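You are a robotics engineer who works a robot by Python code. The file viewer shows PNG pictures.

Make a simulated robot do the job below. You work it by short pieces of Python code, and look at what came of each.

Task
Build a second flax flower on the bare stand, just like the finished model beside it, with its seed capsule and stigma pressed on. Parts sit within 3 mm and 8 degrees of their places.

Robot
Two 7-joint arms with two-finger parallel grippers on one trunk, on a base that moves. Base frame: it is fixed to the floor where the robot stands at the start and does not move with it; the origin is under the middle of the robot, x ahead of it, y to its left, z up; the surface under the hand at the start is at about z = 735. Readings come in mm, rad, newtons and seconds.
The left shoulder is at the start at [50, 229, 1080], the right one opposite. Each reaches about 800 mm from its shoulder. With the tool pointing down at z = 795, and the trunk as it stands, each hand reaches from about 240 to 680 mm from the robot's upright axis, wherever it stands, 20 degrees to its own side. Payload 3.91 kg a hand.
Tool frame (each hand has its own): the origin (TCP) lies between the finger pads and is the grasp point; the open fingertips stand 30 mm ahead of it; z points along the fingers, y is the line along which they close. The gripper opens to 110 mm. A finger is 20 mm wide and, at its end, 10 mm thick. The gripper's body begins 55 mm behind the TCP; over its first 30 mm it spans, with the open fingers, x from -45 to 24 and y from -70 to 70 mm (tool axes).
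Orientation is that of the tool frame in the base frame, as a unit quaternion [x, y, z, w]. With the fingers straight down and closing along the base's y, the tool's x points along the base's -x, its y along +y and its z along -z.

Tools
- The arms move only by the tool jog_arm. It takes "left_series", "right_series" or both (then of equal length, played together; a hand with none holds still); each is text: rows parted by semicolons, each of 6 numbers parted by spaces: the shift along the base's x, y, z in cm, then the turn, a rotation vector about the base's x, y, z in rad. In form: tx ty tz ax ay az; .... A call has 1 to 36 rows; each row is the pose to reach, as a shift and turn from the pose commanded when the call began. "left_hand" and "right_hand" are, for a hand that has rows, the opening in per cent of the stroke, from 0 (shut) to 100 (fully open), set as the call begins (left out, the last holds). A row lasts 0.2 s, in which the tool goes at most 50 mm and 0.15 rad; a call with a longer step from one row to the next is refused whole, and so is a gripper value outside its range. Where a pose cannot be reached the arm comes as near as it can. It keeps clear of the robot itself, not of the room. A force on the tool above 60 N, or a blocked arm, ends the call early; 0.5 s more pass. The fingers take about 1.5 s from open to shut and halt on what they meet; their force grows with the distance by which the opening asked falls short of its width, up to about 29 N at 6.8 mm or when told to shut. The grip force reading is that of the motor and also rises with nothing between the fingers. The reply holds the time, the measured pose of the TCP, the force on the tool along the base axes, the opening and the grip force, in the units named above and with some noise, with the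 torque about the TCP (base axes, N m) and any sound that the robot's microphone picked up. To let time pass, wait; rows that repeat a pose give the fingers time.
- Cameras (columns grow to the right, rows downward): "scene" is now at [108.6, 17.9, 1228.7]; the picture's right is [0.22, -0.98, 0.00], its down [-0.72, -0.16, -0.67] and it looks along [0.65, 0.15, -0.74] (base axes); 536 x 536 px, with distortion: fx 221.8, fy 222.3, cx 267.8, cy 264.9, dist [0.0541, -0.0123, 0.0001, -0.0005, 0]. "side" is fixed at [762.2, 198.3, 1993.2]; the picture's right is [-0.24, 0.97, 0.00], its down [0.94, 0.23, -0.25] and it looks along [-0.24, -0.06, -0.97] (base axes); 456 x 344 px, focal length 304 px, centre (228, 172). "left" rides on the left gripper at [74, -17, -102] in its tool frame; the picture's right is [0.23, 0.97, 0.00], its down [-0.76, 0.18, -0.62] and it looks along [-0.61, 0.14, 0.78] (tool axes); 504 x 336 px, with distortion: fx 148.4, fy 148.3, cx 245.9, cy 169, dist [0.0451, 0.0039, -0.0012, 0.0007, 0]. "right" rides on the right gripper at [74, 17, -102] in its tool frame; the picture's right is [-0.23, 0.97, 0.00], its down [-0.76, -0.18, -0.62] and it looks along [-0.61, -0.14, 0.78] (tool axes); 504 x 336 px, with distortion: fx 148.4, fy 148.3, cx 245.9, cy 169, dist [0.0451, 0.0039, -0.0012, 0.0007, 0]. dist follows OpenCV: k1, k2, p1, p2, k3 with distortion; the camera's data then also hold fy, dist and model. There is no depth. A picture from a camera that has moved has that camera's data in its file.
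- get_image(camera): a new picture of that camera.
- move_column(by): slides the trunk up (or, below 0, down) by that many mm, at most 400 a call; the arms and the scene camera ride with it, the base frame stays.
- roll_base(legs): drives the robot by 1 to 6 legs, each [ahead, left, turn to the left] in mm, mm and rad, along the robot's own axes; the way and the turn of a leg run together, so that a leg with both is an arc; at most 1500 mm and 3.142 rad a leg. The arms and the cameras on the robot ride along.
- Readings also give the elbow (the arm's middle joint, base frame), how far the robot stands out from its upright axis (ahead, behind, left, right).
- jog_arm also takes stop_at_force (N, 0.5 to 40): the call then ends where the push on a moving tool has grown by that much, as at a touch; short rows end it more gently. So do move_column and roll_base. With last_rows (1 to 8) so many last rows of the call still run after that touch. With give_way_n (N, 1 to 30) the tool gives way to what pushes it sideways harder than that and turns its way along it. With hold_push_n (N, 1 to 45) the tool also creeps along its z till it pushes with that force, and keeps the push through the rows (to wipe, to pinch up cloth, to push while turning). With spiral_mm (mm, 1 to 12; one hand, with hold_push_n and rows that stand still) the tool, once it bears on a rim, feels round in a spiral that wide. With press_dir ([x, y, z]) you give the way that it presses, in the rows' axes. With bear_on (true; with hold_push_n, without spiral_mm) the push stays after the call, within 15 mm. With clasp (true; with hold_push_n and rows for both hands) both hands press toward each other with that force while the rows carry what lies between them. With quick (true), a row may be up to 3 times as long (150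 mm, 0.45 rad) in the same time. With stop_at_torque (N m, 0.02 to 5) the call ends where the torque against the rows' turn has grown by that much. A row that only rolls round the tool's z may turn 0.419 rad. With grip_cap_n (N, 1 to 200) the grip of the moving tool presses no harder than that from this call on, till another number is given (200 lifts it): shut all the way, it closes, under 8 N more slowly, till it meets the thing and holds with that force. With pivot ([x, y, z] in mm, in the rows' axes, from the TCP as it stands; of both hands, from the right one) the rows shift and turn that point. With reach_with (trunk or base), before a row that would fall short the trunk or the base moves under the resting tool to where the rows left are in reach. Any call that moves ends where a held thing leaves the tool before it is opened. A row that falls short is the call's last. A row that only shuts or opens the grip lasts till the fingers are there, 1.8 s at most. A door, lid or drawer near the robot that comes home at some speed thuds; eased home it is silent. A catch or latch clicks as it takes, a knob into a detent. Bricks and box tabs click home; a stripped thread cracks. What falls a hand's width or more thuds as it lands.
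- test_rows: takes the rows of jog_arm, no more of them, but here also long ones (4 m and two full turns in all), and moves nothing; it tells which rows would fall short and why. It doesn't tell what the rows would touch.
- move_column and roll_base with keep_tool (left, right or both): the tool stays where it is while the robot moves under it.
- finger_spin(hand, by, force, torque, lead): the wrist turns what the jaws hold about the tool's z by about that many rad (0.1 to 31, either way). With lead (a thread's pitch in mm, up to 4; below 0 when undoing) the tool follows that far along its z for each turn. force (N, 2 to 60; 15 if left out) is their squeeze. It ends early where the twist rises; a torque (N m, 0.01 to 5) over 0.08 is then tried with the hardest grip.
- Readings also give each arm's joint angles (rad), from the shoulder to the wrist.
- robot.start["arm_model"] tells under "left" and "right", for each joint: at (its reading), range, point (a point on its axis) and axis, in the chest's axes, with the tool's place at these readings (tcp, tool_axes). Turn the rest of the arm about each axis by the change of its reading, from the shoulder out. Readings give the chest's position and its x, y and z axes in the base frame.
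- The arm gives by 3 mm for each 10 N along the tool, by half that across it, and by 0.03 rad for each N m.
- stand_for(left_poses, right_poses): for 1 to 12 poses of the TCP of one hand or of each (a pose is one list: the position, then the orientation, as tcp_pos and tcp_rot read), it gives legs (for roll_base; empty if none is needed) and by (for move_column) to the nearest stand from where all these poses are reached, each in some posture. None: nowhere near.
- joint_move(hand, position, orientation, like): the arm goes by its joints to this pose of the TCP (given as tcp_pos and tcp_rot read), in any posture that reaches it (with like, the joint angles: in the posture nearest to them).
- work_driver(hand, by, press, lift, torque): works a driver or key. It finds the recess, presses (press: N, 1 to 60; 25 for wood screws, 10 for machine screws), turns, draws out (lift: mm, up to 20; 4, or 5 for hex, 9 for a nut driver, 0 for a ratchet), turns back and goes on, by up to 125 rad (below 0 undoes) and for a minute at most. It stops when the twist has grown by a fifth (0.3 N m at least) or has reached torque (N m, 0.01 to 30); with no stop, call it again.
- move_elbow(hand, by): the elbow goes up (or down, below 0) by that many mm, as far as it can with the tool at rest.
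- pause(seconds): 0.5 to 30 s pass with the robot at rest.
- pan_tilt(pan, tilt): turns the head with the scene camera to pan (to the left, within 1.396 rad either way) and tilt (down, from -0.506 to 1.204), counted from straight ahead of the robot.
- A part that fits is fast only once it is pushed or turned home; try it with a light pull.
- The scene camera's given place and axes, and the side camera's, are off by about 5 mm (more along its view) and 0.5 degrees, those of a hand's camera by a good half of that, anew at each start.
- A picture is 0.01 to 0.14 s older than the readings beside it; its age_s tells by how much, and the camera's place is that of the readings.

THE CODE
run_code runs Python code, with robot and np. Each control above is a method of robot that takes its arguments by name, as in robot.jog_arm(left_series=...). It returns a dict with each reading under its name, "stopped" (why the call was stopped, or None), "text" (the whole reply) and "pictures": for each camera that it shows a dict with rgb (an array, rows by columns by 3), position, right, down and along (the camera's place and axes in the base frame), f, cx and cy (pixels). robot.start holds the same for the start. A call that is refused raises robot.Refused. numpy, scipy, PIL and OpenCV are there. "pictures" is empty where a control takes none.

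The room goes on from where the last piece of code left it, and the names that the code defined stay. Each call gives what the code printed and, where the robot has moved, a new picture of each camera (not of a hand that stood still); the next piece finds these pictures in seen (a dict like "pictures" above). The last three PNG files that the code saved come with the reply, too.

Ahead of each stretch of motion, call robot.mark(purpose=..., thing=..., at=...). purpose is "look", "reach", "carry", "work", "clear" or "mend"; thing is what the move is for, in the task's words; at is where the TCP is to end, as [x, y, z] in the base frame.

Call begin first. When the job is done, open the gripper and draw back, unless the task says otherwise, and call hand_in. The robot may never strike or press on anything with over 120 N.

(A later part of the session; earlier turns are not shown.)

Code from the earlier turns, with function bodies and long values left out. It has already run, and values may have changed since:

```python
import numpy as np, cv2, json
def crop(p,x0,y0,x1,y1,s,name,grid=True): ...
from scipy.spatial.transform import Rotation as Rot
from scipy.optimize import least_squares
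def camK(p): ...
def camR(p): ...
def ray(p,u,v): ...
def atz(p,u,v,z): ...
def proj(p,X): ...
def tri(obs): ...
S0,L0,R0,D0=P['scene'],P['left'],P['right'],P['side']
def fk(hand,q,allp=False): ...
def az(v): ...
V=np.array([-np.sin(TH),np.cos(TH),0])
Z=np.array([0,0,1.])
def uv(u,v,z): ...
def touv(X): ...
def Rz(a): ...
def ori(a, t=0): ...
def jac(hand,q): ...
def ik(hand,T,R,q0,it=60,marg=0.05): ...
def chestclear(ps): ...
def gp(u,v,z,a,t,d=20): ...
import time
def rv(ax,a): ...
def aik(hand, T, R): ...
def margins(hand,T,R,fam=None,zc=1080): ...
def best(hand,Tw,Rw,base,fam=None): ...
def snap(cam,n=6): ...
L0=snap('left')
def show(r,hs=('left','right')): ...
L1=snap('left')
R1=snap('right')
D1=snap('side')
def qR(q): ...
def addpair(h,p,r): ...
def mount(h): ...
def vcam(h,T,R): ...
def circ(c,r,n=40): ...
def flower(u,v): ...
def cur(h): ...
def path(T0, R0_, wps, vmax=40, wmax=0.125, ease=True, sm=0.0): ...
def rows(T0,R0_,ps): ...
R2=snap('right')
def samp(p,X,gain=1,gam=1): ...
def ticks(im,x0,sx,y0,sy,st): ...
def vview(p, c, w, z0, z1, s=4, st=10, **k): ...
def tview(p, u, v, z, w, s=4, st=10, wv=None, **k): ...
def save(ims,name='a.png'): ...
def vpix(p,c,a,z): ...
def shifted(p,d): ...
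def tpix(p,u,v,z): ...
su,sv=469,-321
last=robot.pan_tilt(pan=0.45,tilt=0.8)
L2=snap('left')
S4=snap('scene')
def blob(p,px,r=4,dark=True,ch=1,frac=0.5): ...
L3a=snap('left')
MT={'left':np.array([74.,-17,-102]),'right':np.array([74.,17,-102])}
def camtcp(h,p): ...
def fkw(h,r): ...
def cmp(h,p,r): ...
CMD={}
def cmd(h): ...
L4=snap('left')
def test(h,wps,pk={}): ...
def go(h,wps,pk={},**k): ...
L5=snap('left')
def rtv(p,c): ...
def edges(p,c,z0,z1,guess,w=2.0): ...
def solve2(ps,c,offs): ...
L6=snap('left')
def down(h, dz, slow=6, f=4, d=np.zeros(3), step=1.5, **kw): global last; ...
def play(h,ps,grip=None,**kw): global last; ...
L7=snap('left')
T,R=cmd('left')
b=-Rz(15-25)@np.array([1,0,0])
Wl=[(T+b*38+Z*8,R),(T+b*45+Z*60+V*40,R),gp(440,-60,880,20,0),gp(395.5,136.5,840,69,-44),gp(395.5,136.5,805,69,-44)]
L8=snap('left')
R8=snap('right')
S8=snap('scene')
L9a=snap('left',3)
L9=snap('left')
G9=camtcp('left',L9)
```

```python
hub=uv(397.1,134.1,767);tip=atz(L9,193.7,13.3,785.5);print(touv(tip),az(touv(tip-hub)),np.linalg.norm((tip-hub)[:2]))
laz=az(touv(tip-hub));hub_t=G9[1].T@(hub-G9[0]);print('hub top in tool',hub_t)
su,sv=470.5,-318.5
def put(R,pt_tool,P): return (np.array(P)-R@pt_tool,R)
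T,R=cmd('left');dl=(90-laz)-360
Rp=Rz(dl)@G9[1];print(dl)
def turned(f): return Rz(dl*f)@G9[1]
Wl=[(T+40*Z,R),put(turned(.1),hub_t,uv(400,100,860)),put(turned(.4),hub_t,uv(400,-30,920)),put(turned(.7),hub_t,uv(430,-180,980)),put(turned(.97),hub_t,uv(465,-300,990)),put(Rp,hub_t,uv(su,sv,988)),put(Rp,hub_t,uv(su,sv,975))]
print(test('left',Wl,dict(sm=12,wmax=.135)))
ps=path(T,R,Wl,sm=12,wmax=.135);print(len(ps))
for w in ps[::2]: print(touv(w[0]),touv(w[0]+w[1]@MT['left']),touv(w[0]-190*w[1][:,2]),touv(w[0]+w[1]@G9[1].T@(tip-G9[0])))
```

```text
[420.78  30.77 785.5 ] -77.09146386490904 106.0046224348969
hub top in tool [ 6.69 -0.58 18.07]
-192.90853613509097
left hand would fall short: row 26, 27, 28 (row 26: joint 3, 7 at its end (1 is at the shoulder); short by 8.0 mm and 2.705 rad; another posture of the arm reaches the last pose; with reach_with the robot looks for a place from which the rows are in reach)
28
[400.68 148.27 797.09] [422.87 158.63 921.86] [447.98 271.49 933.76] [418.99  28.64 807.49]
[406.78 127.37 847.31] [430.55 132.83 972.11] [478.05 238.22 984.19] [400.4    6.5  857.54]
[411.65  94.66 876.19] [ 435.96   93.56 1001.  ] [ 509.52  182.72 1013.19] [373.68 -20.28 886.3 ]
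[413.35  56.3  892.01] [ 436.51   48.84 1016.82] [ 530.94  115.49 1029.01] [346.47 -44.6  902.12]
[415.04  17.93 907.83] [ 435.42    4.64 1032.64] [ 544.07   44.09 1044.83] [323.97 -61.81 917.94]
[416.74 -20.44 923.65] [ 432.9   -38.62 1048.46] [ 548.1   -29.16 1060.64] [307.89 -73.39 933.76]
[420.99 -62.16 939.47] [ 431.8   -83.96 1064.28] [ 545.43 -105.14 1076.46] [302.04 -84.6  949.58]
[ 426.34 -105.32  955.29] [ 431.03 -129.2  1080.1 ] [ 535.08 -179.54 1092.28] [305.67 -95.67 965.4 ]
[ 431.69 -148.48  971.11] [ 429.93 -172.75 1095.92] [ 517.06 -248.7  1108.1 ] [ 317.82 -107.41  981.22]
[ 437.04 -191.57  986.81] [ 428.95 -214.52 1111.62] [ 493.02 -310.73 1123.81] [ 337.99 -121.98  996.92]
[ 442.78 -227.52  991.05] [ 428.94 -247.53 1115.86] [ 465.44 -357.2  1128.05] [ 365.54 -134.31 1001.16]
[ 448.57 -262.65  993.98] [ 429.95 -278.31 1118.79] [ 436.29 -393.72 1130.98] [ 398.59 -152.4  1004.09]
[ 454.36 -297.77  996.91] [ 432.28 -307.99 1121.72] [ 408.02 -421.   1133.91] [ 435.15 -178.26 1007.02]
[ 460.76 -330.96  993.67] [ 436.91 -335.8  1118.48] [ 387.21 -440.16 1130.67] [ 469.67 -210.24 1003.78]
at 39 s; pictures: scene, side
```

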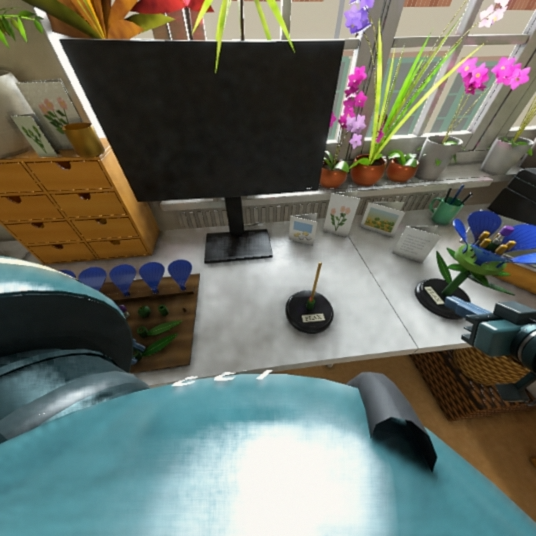

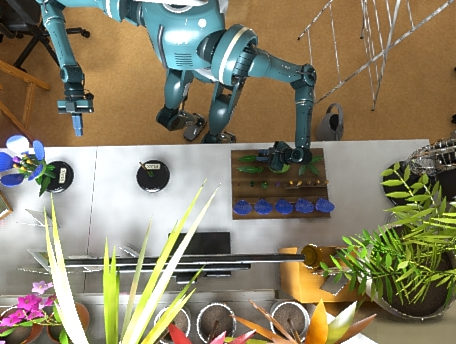

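```python
def rows(T0,R0_,ps):
    out=[];prev=np.zeros(3)
    for T,R in ps:
        w=Rot.from_matrix(R@R0_.T).as_rotvec();n=np.linalg.norm(w)
        if n>1e-6:
            w2=w/n*(n-2*np.pi)
            if np.linalg.norm(w2-prev)<np.linalg.norm(w-prev): w=w2
        prev=w;out.append(' '.join('%.4f'%x for x in np.r_[(T-T0)/10,w]))
    return '; '.join(out)
Wl[-2]=put(Rp,hub_t,uv(su,sv,988))
robot.mark(purpose="carry",thing="lower leaf",at=list(put(Rp,hub_t,uv(su,sv,814))[0]))
go('left',Wl,pk=dict(sm=12,wmax=.135))
L10=snap('left');R10=snap('right');S10=snap('scene');cmp('left',L10,last)
save([vview(p,uv(su,sv,0),30,900,1000,8,5,gam=.6) for p in (R10,S10)]+[tview(L10,su,sv,757,80,4,10,gam=.6)]);crop(L10,170,0,330,200,6,'b.png')
```

```text
t 44.9 stop None uvz [ 461.5  -333.92  983.5 ] F [-1.39 -0.15  0.4 ] Tq [0.0, -0.02, -0.02] gap 18.8 gf 15.7
   rows 28 err [ 0.24 -0.73  0.11] rot [-0.32 -0.15 -0.17] q [1.888, -0.113, -2.131, 1.253, 1.792, -1.847, -0.405] chest z 1149.3
    ["left joints allow a turn about the tool's z of: [2.618, -3.491]"]
cam-read [-0.39  1.4   0.69] [0.08 0.04 0.15]  cam-fk [-1.41  0.53  0.98] [0.05 0.11 0.07]
at 45 s; pictures: scene, left, side, a.png, b.png
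```

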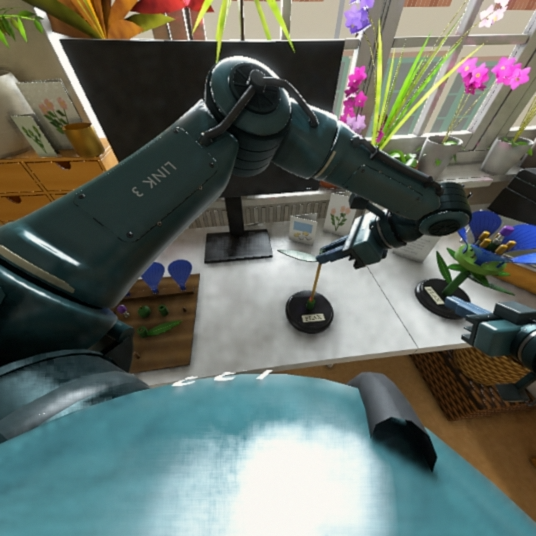

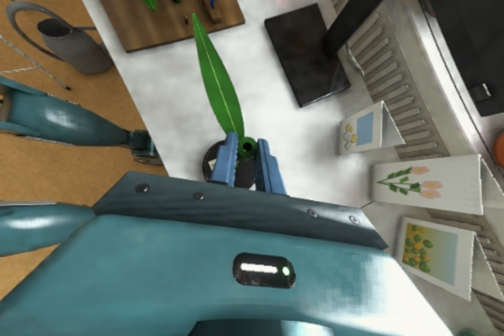

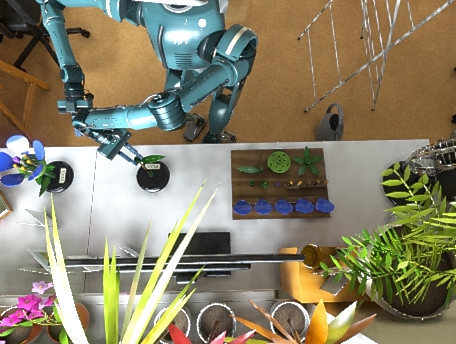

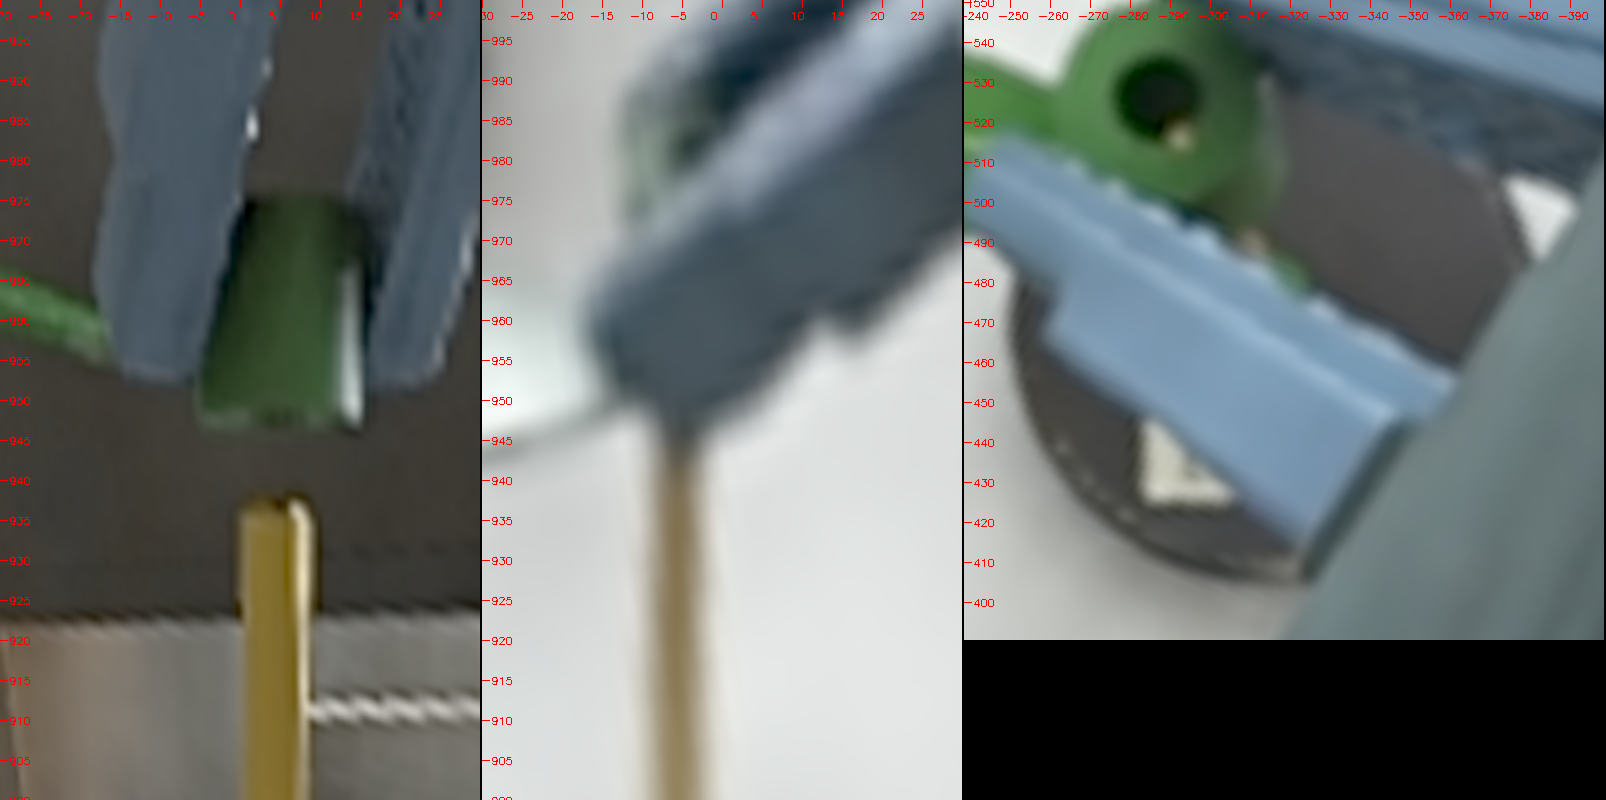

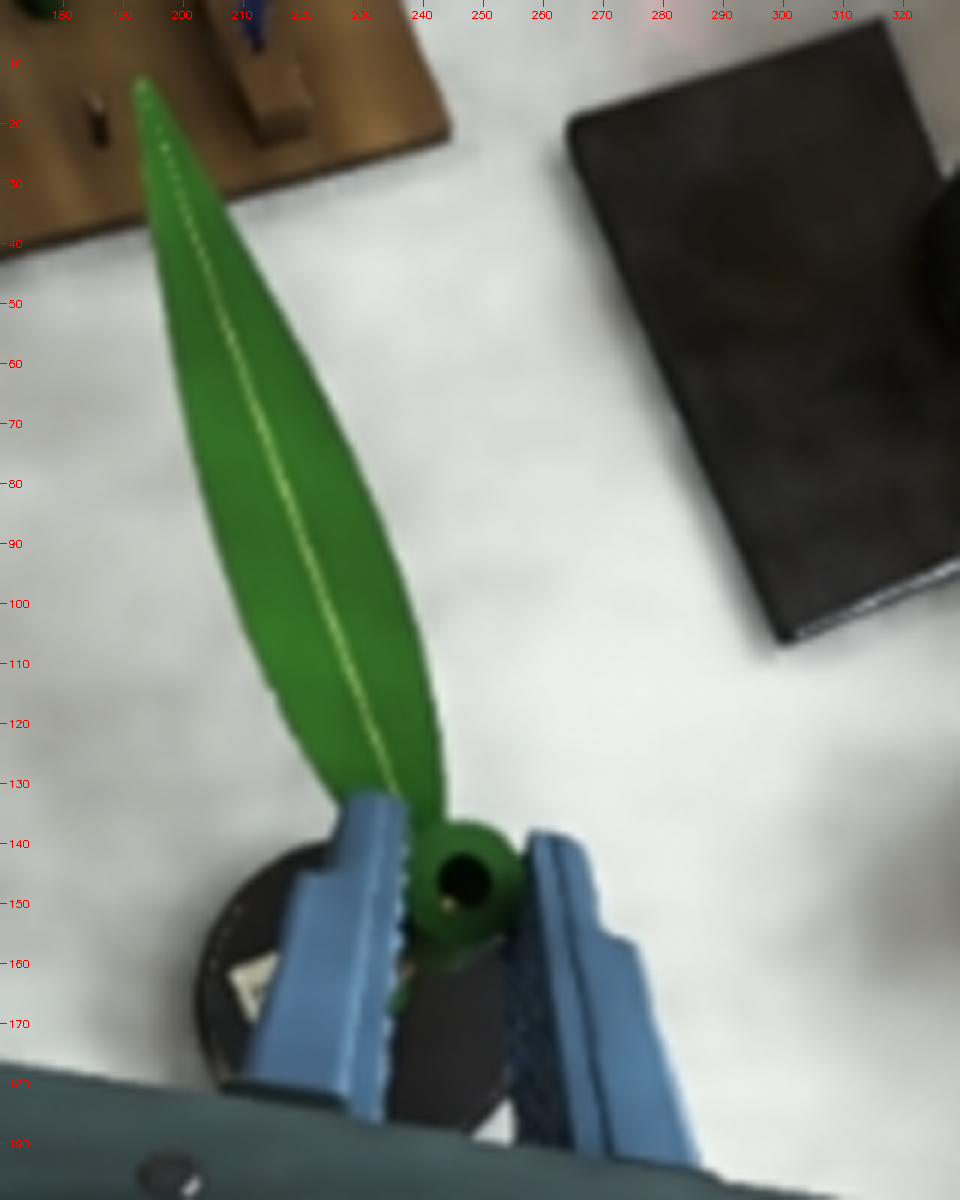

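```python
hp=blob(L10,(247,146.3),6.5);print(hp)
G=camtcp('left',L10);print('hub top pred',touv(G[0]+G[1]@hub_t),'seen',touv(atz(L10,*hp,975.3)),'glint',touv(atz(L10,244.3,150,938)),'leaf az',az(touv(atz(L10,193.2,12.5,993.8)-atz(L10,*hp,975.3))))
print(edges(R10,uv(su,sv,0),895,908,[.5,8.5]),edges(R10,uv(su,sv,0),948.5,951,[-5.2,15.3]))
save([tview(L10,su,sv,938,15,16,5,gam=.5),tview(L10,su,sv,788,25,10,5,gam=.5),tview(L10,su,sv,975,15,16,5,gam=.5)])
save([vview(S10,uv(su,sv,0),40,900,1000,8,5,gam=.6),tview(snap('side'),su,sv,960,110,4,10)],'b.png')
```

```text
[247.39 146.85]
hub top pred [ 470.36 -317.87  975.74] seen [ 471.1  -318.26  975.3 ] glint [ 475.59 -315.11  938.  ] leaf az 90.4504708103652
[0.53 8.36] [-5.18 15.  ]
at 45 s; pictures: a.png, b.png
```

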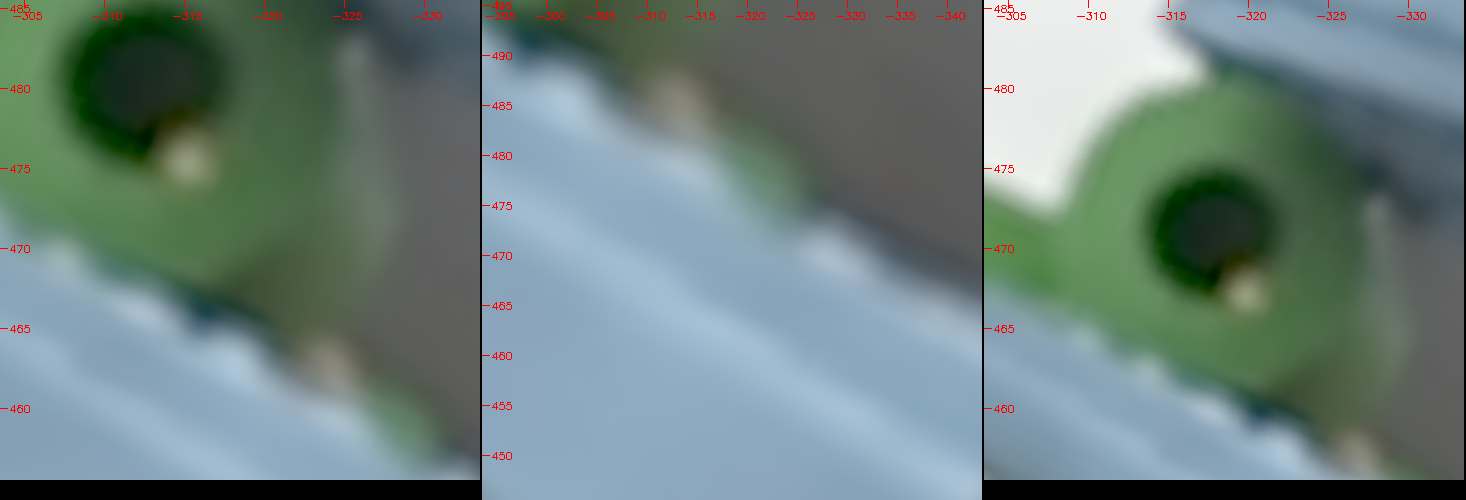

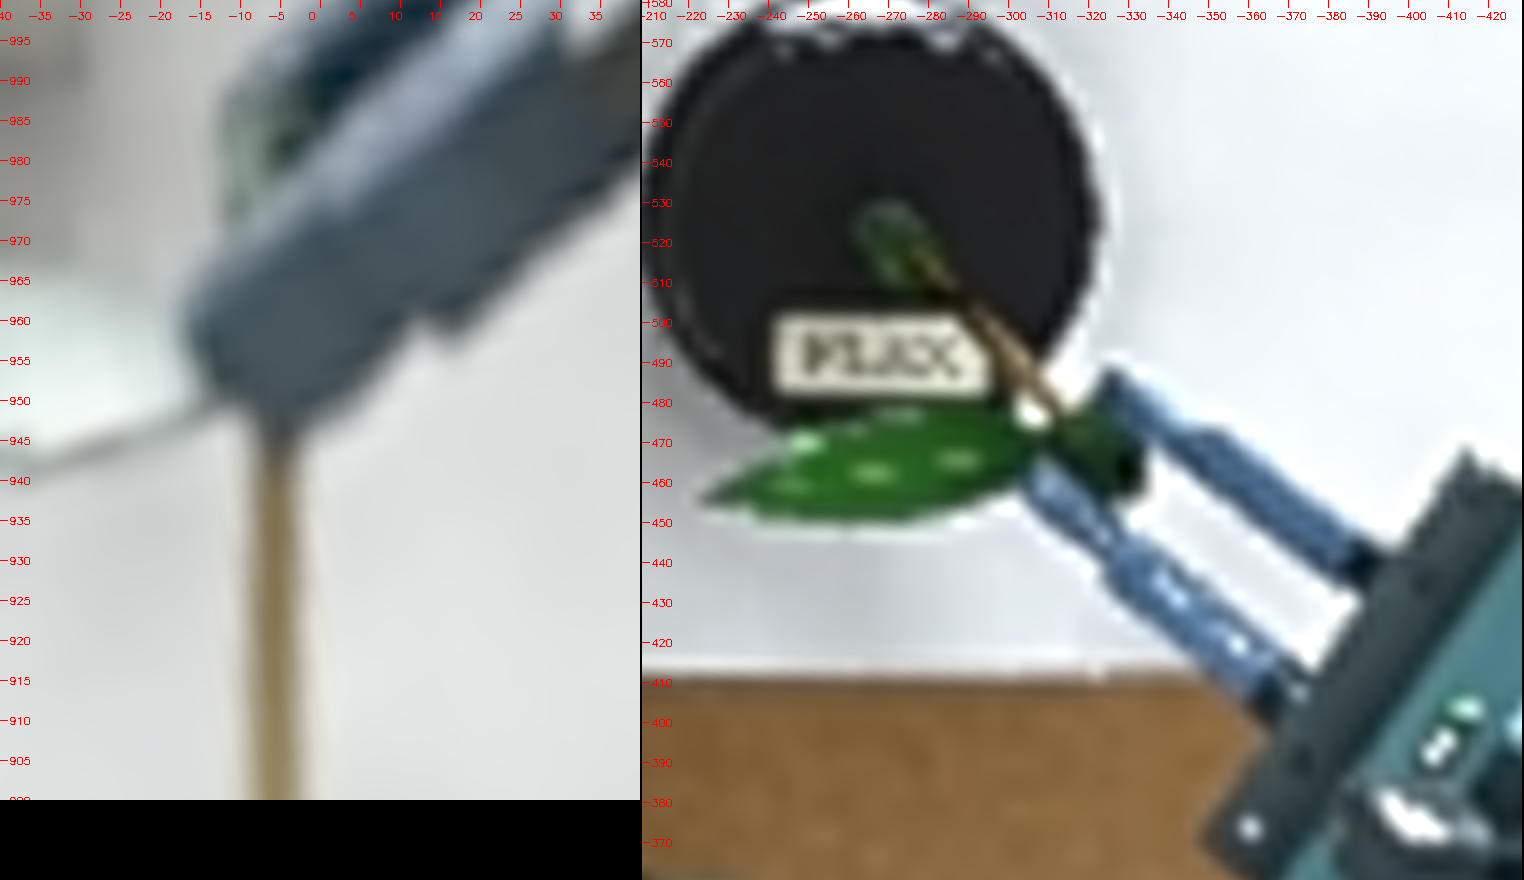

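```python
T,R=cmd('left');d=uv(1.15,1.55,0)
go('left',[(T+d-3*Z,R),(T+d-24*Z,R)],pk=dict(vmax=5),stop_at_force=4)
L11=snap('left');R11=snap('right');cmp('left',L11,last)
save([vview(R11,uv(su,sv,0),30,890,990,8,5,gam=.6),tview(L11,su,sv,951,20,14,5,gam=.5)])
```

```text
t 46.4 stop stopped in row 5 (left hand): the force on the tool changed by as much as was asked; the commanded pose now lies on the row's line, as far along as the tool got uvz [ 462.25 -331.12  973.8 ] F [-0.41 -1.13  0.8 ] Tq [-0.04, -0.02, 0.02] gap 18.8 gf 15.5
   rows 7 err [-0.16  0.52 14.41] rot [-0.42 -0.09 -0.06] q [1.868, -0.11, -2.136, 1.253, 1.778, -1.836, -0.398] chest z 1149.3
    ["left joints allow a turn about the tool's z of: [2.618, -3.491]", "stopped in row 5 (left hand): the force on the tool changed by as much as was asked; the commanded pose now lies on the row's line, as far along as the tool got"]
cam-read [-0.29 -0.44 -1.54] [0.15 0.03 0.08]  cam-fk [-2.01  0.31 -1.42] [0.09 0.14 0.09]
at 46 s; pictures: scene, left, side, a.png
```

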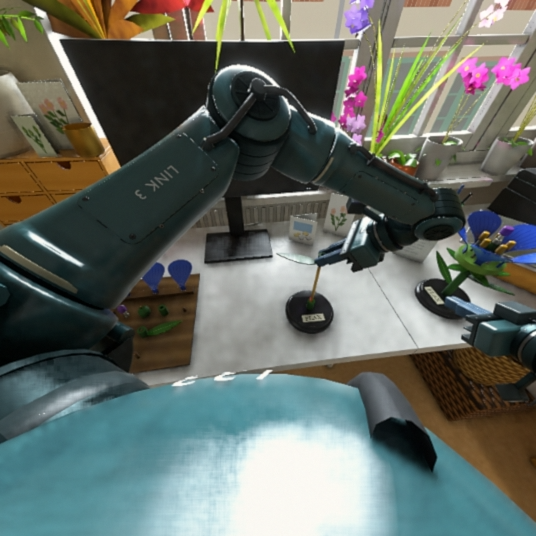

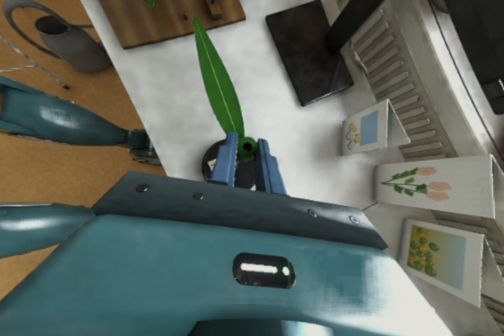

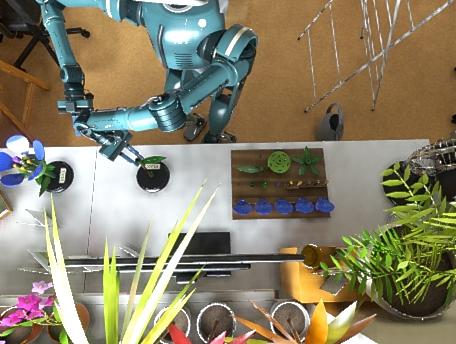

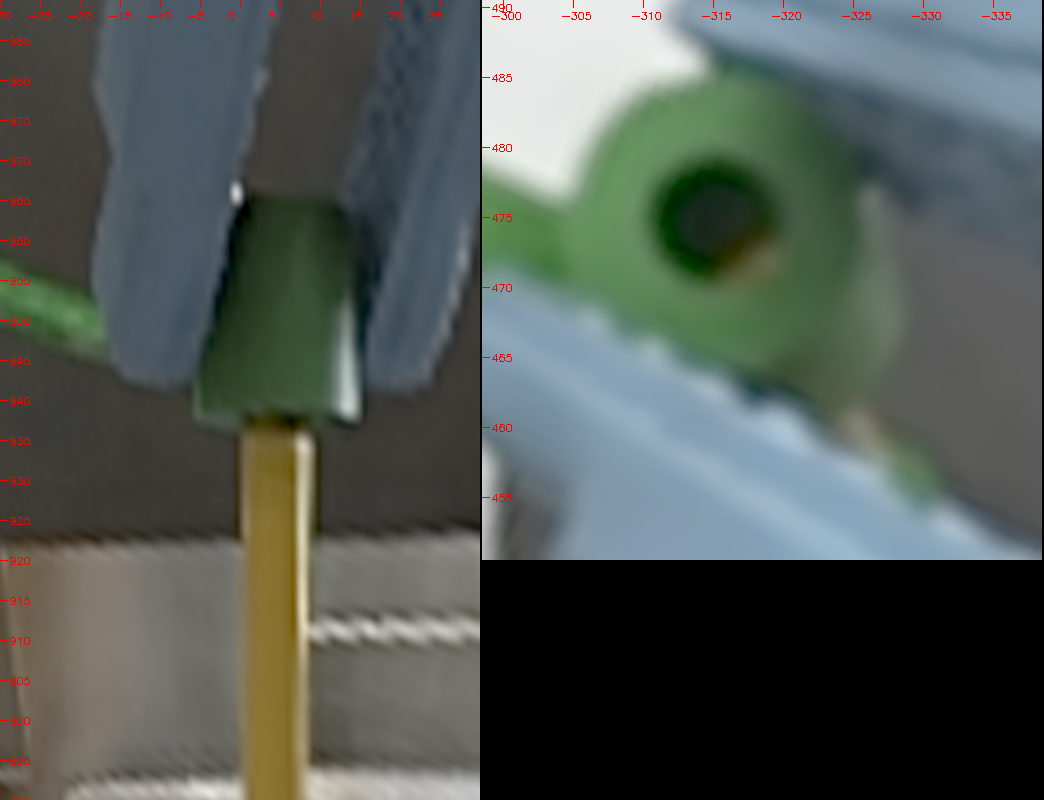

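```python
def tv(p,z,cc=(471,-317),w=80,s=5):
    im=tview(p,cc[0],cc[1],z,w,s,10,gam=.6)
    for r_ in (60,65,70): cv2.circle(im,(w*s,w*s),r_*s,(255,255,0),1)
    return im
save([tv(L1,757),tv(L11,757)]);save([tv(R1,757),tv(L10,757)],'b.png')
```

```text
at 46 s; pictures: a.png, b.png
```

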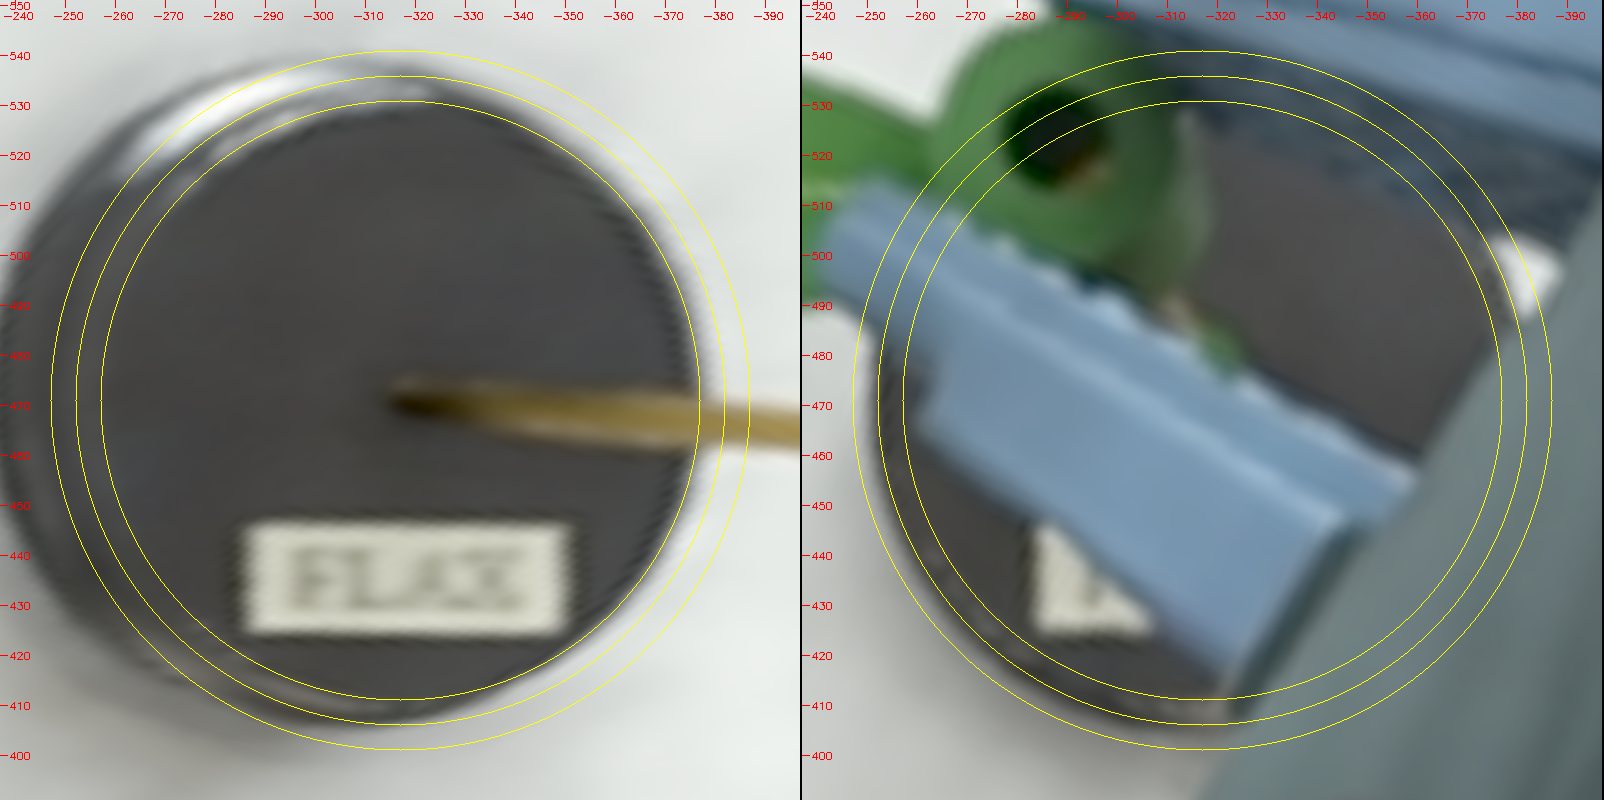

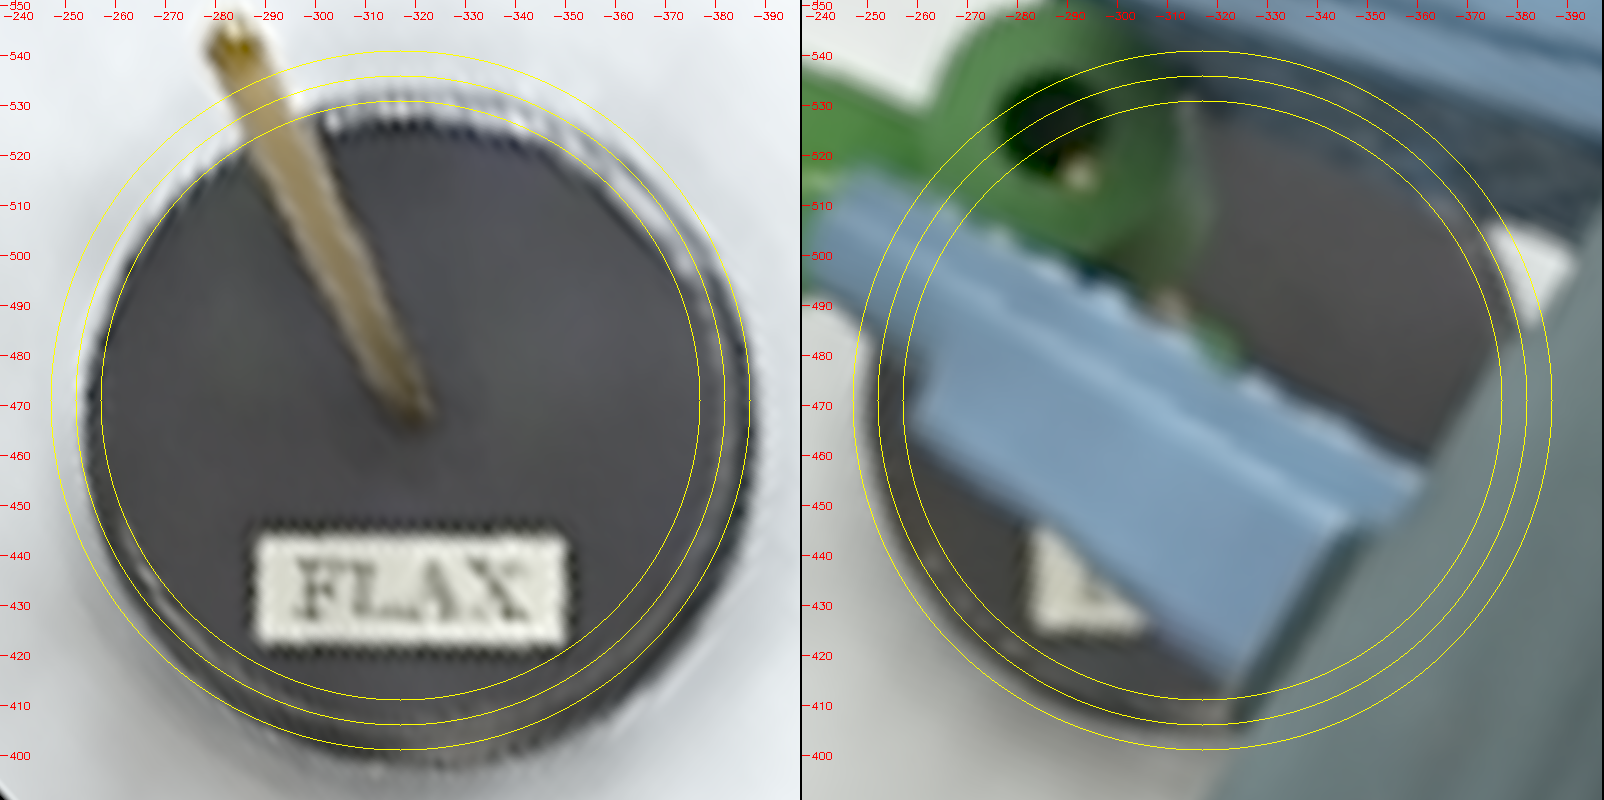

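```python
sift=cv2.SIFT_create(contrastThreshold=0.012,edgeThreshold=8)
def gmask(h):
    m=np.ones((336,504),np.uint8)
    poly=np.array([(0,295),(80,215),(88,198),(125,166),(175,115),(320,115),(335,180),(360,180),(392,238),(400,258),(470,336),(0,336)])
    if h=='right': poly=np.array([(10,336),(92,252),(122,200),(150,170),(180,115),(320,115),(360,160),(388,168),(412,215),(504,305),(504,336)])
    cv2.fillPoly(m,[poly],0);m[:3]=0;m[-3:]=0;m[:,:3]=0;m[:,-3:]=0;return m
def feats(p,h):
    K=[];D=[];m=gmask(h) if h in('left','right') else np.ones(p['rgb'].shape[:2],np.uint8);C=camR(p).T;F=400.
    for yaw,pit in [(-48,-25),(-16,-30),(16,-30),(48,-25),(-48,12),(0,0),(48,12)]:
        Rv=C@Rot.from_euler('YX',[yaw,-pit],degrees=True).as_matrix()
        gx,gy=np.meshgrid((np.arange(440)-219.5)/F,(np.arange(440)-219.5)/F)
        dirs=np.stack([gx,gy,np.ones_like(gx)],-1)@Rv.T
        ok=(dirs@C[:,2])>0.2
        px=proj(p,(np.array(p['position'])+1000*dirs).reshape(-1,3)).astype(np.float32).reshape(440,440,2);px[~ok]=-99
        im=cv2.remap(p['f32'].mean(2),px[...,0],px[...,1],cv2.INTER_CUBIC,borderMode=cv2.BORDER_REPLICATE);mm=cv2.remap(m,px[...,0],px[...,1],cv2.INTER_NEAREST)
        im=(255*np.clip(im/255,0,1)**.7).astype(np.uint8);mm=cv2.erode(mm,np.ones((13,13),np.uint8));mm[:60]=0;mm[-60:]=0;mm[:,:60]=0;mm[:,-60:]=0
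        k,d=sift.detectAndCompute(im,mm)
        for kk,dd in zip(k,d if d is not None else []):
            if kk.size>22: continue
            x,y=kk.pt[0]-.25,kk.pt[1]-.25
            K.append(proj(p,np.array(p['position'])+1000*Rv@np.array([(x-219.5)/F,(y-219.5)/F,1]))[0]);D.append(np.sqrt(dd/dd.sum()))
    K=np.array(K);Kc,dc=camK(p);xy=cv2.undistortPointsIter(K[:,None],Kc,dc,None,None,(3,50,1e-8))[:,0]
    b=np.c_[xy,np.ones(len(xy))];b/=np.linalg.norm(b,axis=1,keepdims=True)
    return K,np.array(D,np.float32),b
VL={'L0':L0,'L1':L1,'L2':L2,'L3a':L3a,'L4':L4,'L5':L5,'L6':L6,'L7':L7,'L8':L8,'L9':L9,'L10':L10,'L11':L11}
FT={k:feats(p,'left') for k,p in VL.items()};print({k:len(v[0]) for k,v in FT.items()})
def matchp(a,b,VV=VL,tol=0.018):
    pa,pb=VV[a],VV[b];ba=FT[a][2]@camR(pa);bb=FT[b][2]@camR(pb);t=np.array(pb['position'])-pa['position']
    if np.linalg.norm(t)<5: return []
    n=np.cross(t,ba);n/=np.linalg.norm(n,axis=1,keepdims=True);E=np.abs(n@bb.T)
    Dd=np.sqrt(np.maximum(2-2*FT[a][1]@FT[b][1].T,0));Dd[E>tol*2]=9;out=[]
    for i in range(len(ba)):
        j=Dd[i].argmin()
        if Dd[i,j]>.45 or E[i,j]>tol or Dd[:,j].argmin()!=i: continue
        far=np.linalg.norm(FT[b][0]-FT[b][0][j],axis=1)>2.5
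        if Dd[i,j]>.75*Dd[i][far].min(): continue
        s=np.linalg.lstsq(np.c_[ba[i],-bb[j]],t,rcond=None)[0]
        if s.min()<60 and ba[i]@bb[j]<.9995: continue
        out.append((i,j))
    return out
import itertools
MP={(a,b):matchp(a,b) for a,b in itertools.combinations(VL,2)};print({k:len(v) for k,v in MP.items() if len(v)>3})
```

```text
{'L0': 832, 'L1': 979, 'L2': 793, 'L3a': 796, 'L4': 702, 'L5': 807, 'L6': 811, 'L7': 460, 'L8': 622, 'L9': 621, 'L10': 846, 'L11': 864}
{('L0', 'L8'): 11, ('L0', 'L9'): 7, ('L0', 'L10'): 9, ('L0', 'L11'): 7, ('L1', 'L2'): 6, ('L1', 'L4'): 9, ('L2', 'L3a'): 60, ('L2', 'L4'): 68, ('L2', 'L5'): 6, ('L2', 'L6'): 6, ('L2', 'L7'): 4, ('L2', 'L8'): 4, ('L2', 'L10'): 10, ('L2', 'L11'): 6, ('L3a', 'L4'): 18, ('L3a', 'L5'): 5, ('L3a', 'L10'): 6, ('L3a', 'L11'): 7, ('L4', 'L5'): 7, ('L4', 'L6'): 12, ('L4', 'L7'): 7, ('L4', 'L8'): 7, ('L4', 'L10'): 13, ('L4', 'L11'): 9, ('L5', 'L6'): 172, ('L5', 'L7'): 8, ('L6', 'L7'): 10, ('L8', 'L9'): 53, ('L8', 'L10'): 6, ('L8', 'L11'): 4, ('L10', 'L11'): 290}
at 46 s; pictures: none, as the robot has not moved
```

```python
def bear(p,px):
    Kc,dc=camK(p);xy=cv2.undistortPointsIter(np.array([[px]],float),Kc,dc,None,None,(3,50,1e-8))[0,0];b=np.r_[xy,1];return b/np.linalg.norm(b)
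def tracks(MP,VV=VL):
    par={}
    def f(x):
        while par.setdefault(x,x)!=x: x=par[x]
        return x
    key=lambda v,i:(v,round(FT[v][0][i][0],1),round(FT[v][0][i][1],1))
    for (a,b),ms in MP.items():
        for i,j in ms: par[f(key(a,i))]=f(key(b,j))
    g={}
    for x in list(par): g.setdefault(f(x),[]).append(x)
    out=[]
    for t in g.values():
        if len({x[0] for x in t})==len(t): out.append([(v,bear(VV[v],(x,y))) for v,x,y in t])
    return out
def BA(VV,TR,sp=0.6,sr=0.06,extra=None,verbose=True):
    names=list(VV);ix={n:i for i,n in enumerate(names)};C0=np.array([camR(VV[n]).T for n in names]);P0=np.array([VV[n]['position'] for n in names])
    vi=np.array([ix[v] for t in TR for v,b in t]);B=np.array([b for t in TR for v,b in t]);ti=np.array([k for k,t in enumerate(TR) for _ in t]);nt=len(TR)
    def poses(x):
        w=x[6:].reshape(-1,6);return Rot.from_rotvec(np.radians(w[:,3:])).as_matrix()@C0@Rot.from_rotvec(np.radians(x[3:6])).as_matrix(),P0+C0@x[:3]+w[:,:3]
    def pts(x):
        C,P=poses(x);d=np.einsum('nij,nj->ni',C[vi],B);M=np.eye(3)-d[:,:,None]*d[:,None,:];wt=np.ones(len(vi))
        for _ in range(2):
            A=np.zeros((nt,3,3));b=np.zeros((nt,3));np.add.at(A,ti,M*wt[:,None,None]);np.add.at(b,ti,np.einsum('nij,nj->ni',M,P[vi])*wt[:,None])
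            X=np.linalg.solve(A+1e-12*np.eye(3),b[...,None])[...,0];e=X[ti]-P[vi];L=np.linalg.norm(e,axis=1);wt=(300/L)**2
        return X,np.cross(d,e/L[:,None])*148,(e*d).sum(1)
    def res(x):
        X,e,dep=pts(x);w=x[6:].reshape(-1,6);n=np.linalg.norm(e,axis=1,keepdims=True)/.15+1e-9
        return np.r_[(e/.15*np.sqrt(np.log1p(n*n/2)*2)/n).ravel(),x[:3]/2.5,x[3:6]/.3,(w[:,:3]/sp).ravel(),(w[:,3:]/sr).ravel()]
    s=least_squares(res,np.zeros(6+6*len(names)),diff_step=None,x_scale='jac',max_nfev=30);x=s.x;sd=np.sqrt(np.diag(np.linalg.inv(s.jac.T@s.jac)))
    X,e,dep=pts(x)
    if verbose:
        print('mount t',x[:3],'+-',sd[:3],'r deg',x[3:6].round(3).tolist(),'+-',sd[3:6].round(3).tolist(),'median px',np.median(np.linalg.norm(e,axis=1)).round(3))
        for n in names: print(' ',n,touv(x[6:].reshape(-1,6)[ix[n],:3]),x[6:].reshape(-1,6)[ix[n],3:],sd[6:].reshape(-1,6)[ix[n],:3])
    return x,X,e,ti,poses(x)
TR=tracks(MP);print(len(TR),sum(len(t)>2 for t in TR))
man=[{'L0':blob(L0,tpix(L0,516.3,96.8,769),3.2),'L1':blob(L1,tpix(L1,516.3,96.8,769),3.2),'L2':blob(L2,(310.3,109.5),5.5),'L3a':(303.3,164.6),'L4':blob(L4,(380.7,61),8),'L8':blob(L8,tpix(L8,516.3,95,771),6),'L9':blob(L9,tpix(L9,517,95,771),8)}]
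for m in man: TR.append([(v,bear(VL[v],px)) for v,px in m.items()])
t0=time.time();xb,X,e,ti,PO=BA(VL,TR);print(time.time()-t0,touv(X[-1]),np.linalg.norm(e[ti==len(TR)-1],axis=1))
```

```text
608 56
mount t [ 0.17 -1.13 -0.29] +- [0.56 0.74 0.66] r deg [-0.347, 0.018, -0.196] +- [0.082, 0.069, 0.074] median px 0.099
  L0 [-0.18 -0.71  0.14] [-0.03  0.02 -0.04] [0.5  0.5  0.55]
  L1 [-0.33 -0.07  0.65] [-0.05 -0.01  0.03] [0.49 0.46 0.51]
  L2 [-0.62  0.41 -0.75] [-0.06 -0.03 -0.08] [0.34 0.34 0.36]
  L3a [ 0.73 -0.33  0.33] [ 0.    0.01 -0.  ] [0.39 0.35 0.41]
  L4 [ 0.61 -0.1   0.01] [ 0.04 -0.03  0.07] [0.36 0.38 0.38]
  L5 [ 0.19  0.06 -0.05] [ 0.04  0.08 -0.01] [0.4  0.44 0.5 ]
  L6 [-0.55  0.2  -0.42] [ 0.01 -0.06  0.04] [0.39 0.43 0.48]
  L7 [ 0.34 -0.32  0.09] [-0.04  0.01  0.02] [0.48 0.51 0.54]
  L8 [ 0.05  0.34 -0.4 ] [ 0.01 -0.01  0.01] [0.43 0.42 0.45]
  L9 [-0.46  0.37  0.25] [ 0.02  0.06 -0.03] [0.43 0.43 0.43]
  L10 [ 0.45 -0.22 -1.01] [ 0.02  0.03 -0.02] [0.41 0.41 0.44]
  L11 [-0.22  0.36  1.14] [ 0.02 -0.03 -0.  ] [0.4  0.41 0.43]
7.214238166809082 [516.73  95.62 769.92] [0.08 0.2  0.63 0.1  0.16 0.14 0.66]
at 46 s; pictures: none, as the robot has not moved
```

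```python
def withpose(p,C,P): q=dict(p);q.update(position=P,right=C[:,0],down=C[:,1],along=C[:,2]);return q
VF={n:withpose(VL[n],PO[0][i],PO[1][i]) for i,n in enumerate(VL)}
def remap_pt(n,u,v,z): return touv(atz(VF[n],*tpix(VL[n],u,v,z),z))
for n,cn in [('L1',(424.3,-286)),('L10',(424.7,-283.2)),('L11',(424.3,-283.8))]: print(n,'rod from label',remap_pt(n,*cn,757)+[46,-31.5,0])
print('L1 foot',remap_pt('L1',470.5,-318,757))
print('glint',remap_pt('L10',475.6,-315.1,938),'hub L10',touv(atz(VF['L10'],*hp,974.7)),'hub L11',touv(atz(VF['L11'],*blob(L11,(247,146.3),6.5),965)))
c=uv(471,-318,0)
for n,zz,g_ in [('L5',(915,933),[-3.5,3.5]),('L6',(890,915),[-3.5,3.5]),('L1',(900,925),[-3.5,3.5]),('L7',(795,810),[-4,3])]:
    print(n,edges(VF[n],c,*zz,g_,w=3).mean(),'rt',touv(rtv(VF[n],c)))
```

```text
L1 rod from label [ 471.96 -320.2   757.  ]
L10 rod from label [ 470.69 -316.11  757.  ]
L11 rod from label [ 469.93 -315.87  757.  ]
L1 foot [ 472.38 -320.96  757.  ]
glint [ 475.92 -315.36  938.  ] hub L10 [ 471.66 -318.24  974.7 ] hub L11 [ 471.83 -316.62  965.  ]
L5 0.6544840300204471 rt [-0.28 -0.96  0.  ]
L6 0.24223044998253385 rt [-0.31 -0.95  0.  ]
L1 -1.2395905378601757 rt [-1.    0.07  0.  ]
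L7 0.8894234643008372 rt [-0.3  -0.95  0.  ]
at 46 s; pictures: none, as the robot has not moved
```

```python
go('left',[],hold=2,hold_push_n=5,spiral_mm=3,press_dir=[0,0,-1])
L12=snap('left');R12=snap('right');cmp('left',L12,last)
save([vview(R12,uv(su,sv,0),50,830,990,5,10,gam=.6),tview(L12,su,sv,930,25,12,5,gam=.5)])
```

```text
t 55.9 stop None uvz [ 465.87 -329.61  910.4 ] F [ 0.39  0.31 -0.3 ] Tq [0.01, -0.01, -0.01] gap 18.8 gf 15.5
   rows 2 err [  3.62   1.52 -63.4 ] rot [ 0.42 -0.15 -0.03] q [1.731, -0.134, -2.182, 1.203, 1.702, -1.773, -0.363] chest z 1149.3
    ["left joints allow a turn about the tool's z of: [2.618, -3.316]", 'the left tool went since the first touch: [1.2, 1.7, -63.0]']
cam-read [-2.05 -0.61  0.36] [-0.1   0.02  0.12]  cam-fk [-1.04  0.09  0.42] [-0.01 -0.03  0.04]
at 56 s; pictures: scene, left, side, a.png
```

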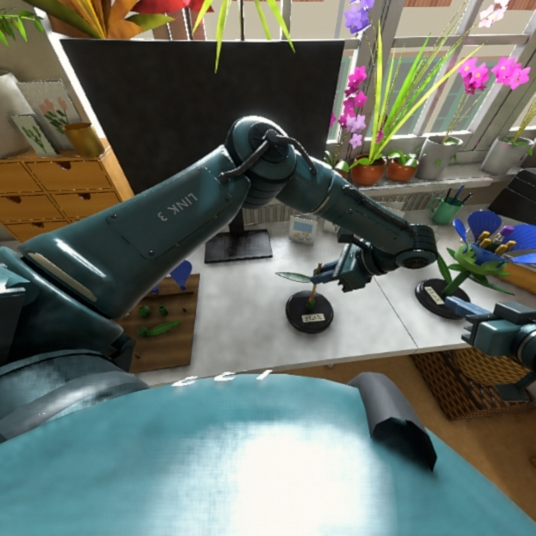

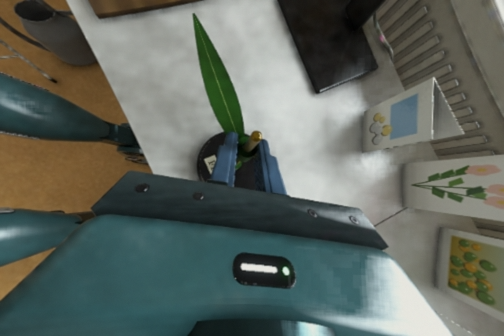

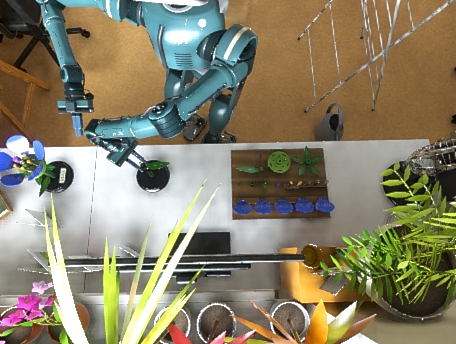

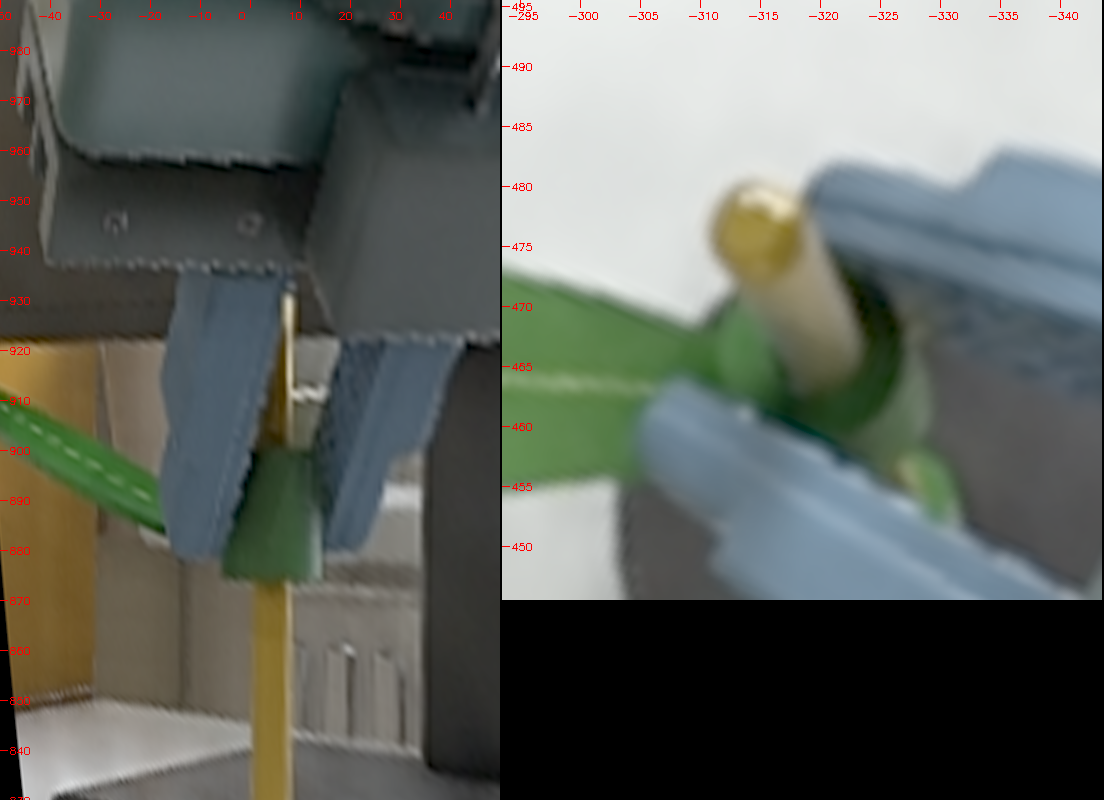

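```python
CMD['left']=(cur('left')[0]+uv(-1,-.3,0),Rp)
down('left',88,slow=8,f=5)
L13=snap('left');R13=snap('right');cmp('left',L13,last)
hp=blob(L10,(247,146.3),6.5)
zt=camtcp('left',L13)[0][2]+(camtcp('left',L13)[1]@hub_t)[2];print('hub top z',zt)
save([vview(R13,uv(su,sv,0),70,770,950,4,10,gam=.6)]);crop(L13,160,0,340,200,5,'b.png')
```

```text
t 60.0 stop stopped in row 6 (left hand): the force on the tool changed by as much as was asked; the commanded pose now lies on the row's line, as far along as the tool got uvz [ 464.03 -330.67  829.6 ] F [ 0.46 -0.23 -0.6 ] Tq [-0.02, -0.03, -0.04] gap 18.8 gf 15.7
   rows 10 err [-0.84 -0.76  7.2 ] rot [ 0.1  -0.56 -0.19] q [1.539, -0.173, -2.218, 1.072, 1.581, -1.712, -0.354]
    ["stopped in row 6 (left hand): the force on the tool changed by as much as was asked; the commanded pose now lies on the row's line, as far along as the tool got"]
cam-read [-0.92  2.09  1.87] [-0.12  0.08  0.05]  cam-fk [-0.79  0.78  1.8 ] [0.03 0.08 0.02]
hub top z 823.1178898477647
at 60 s; pictures: scene, left, side, a.png, b.png
```

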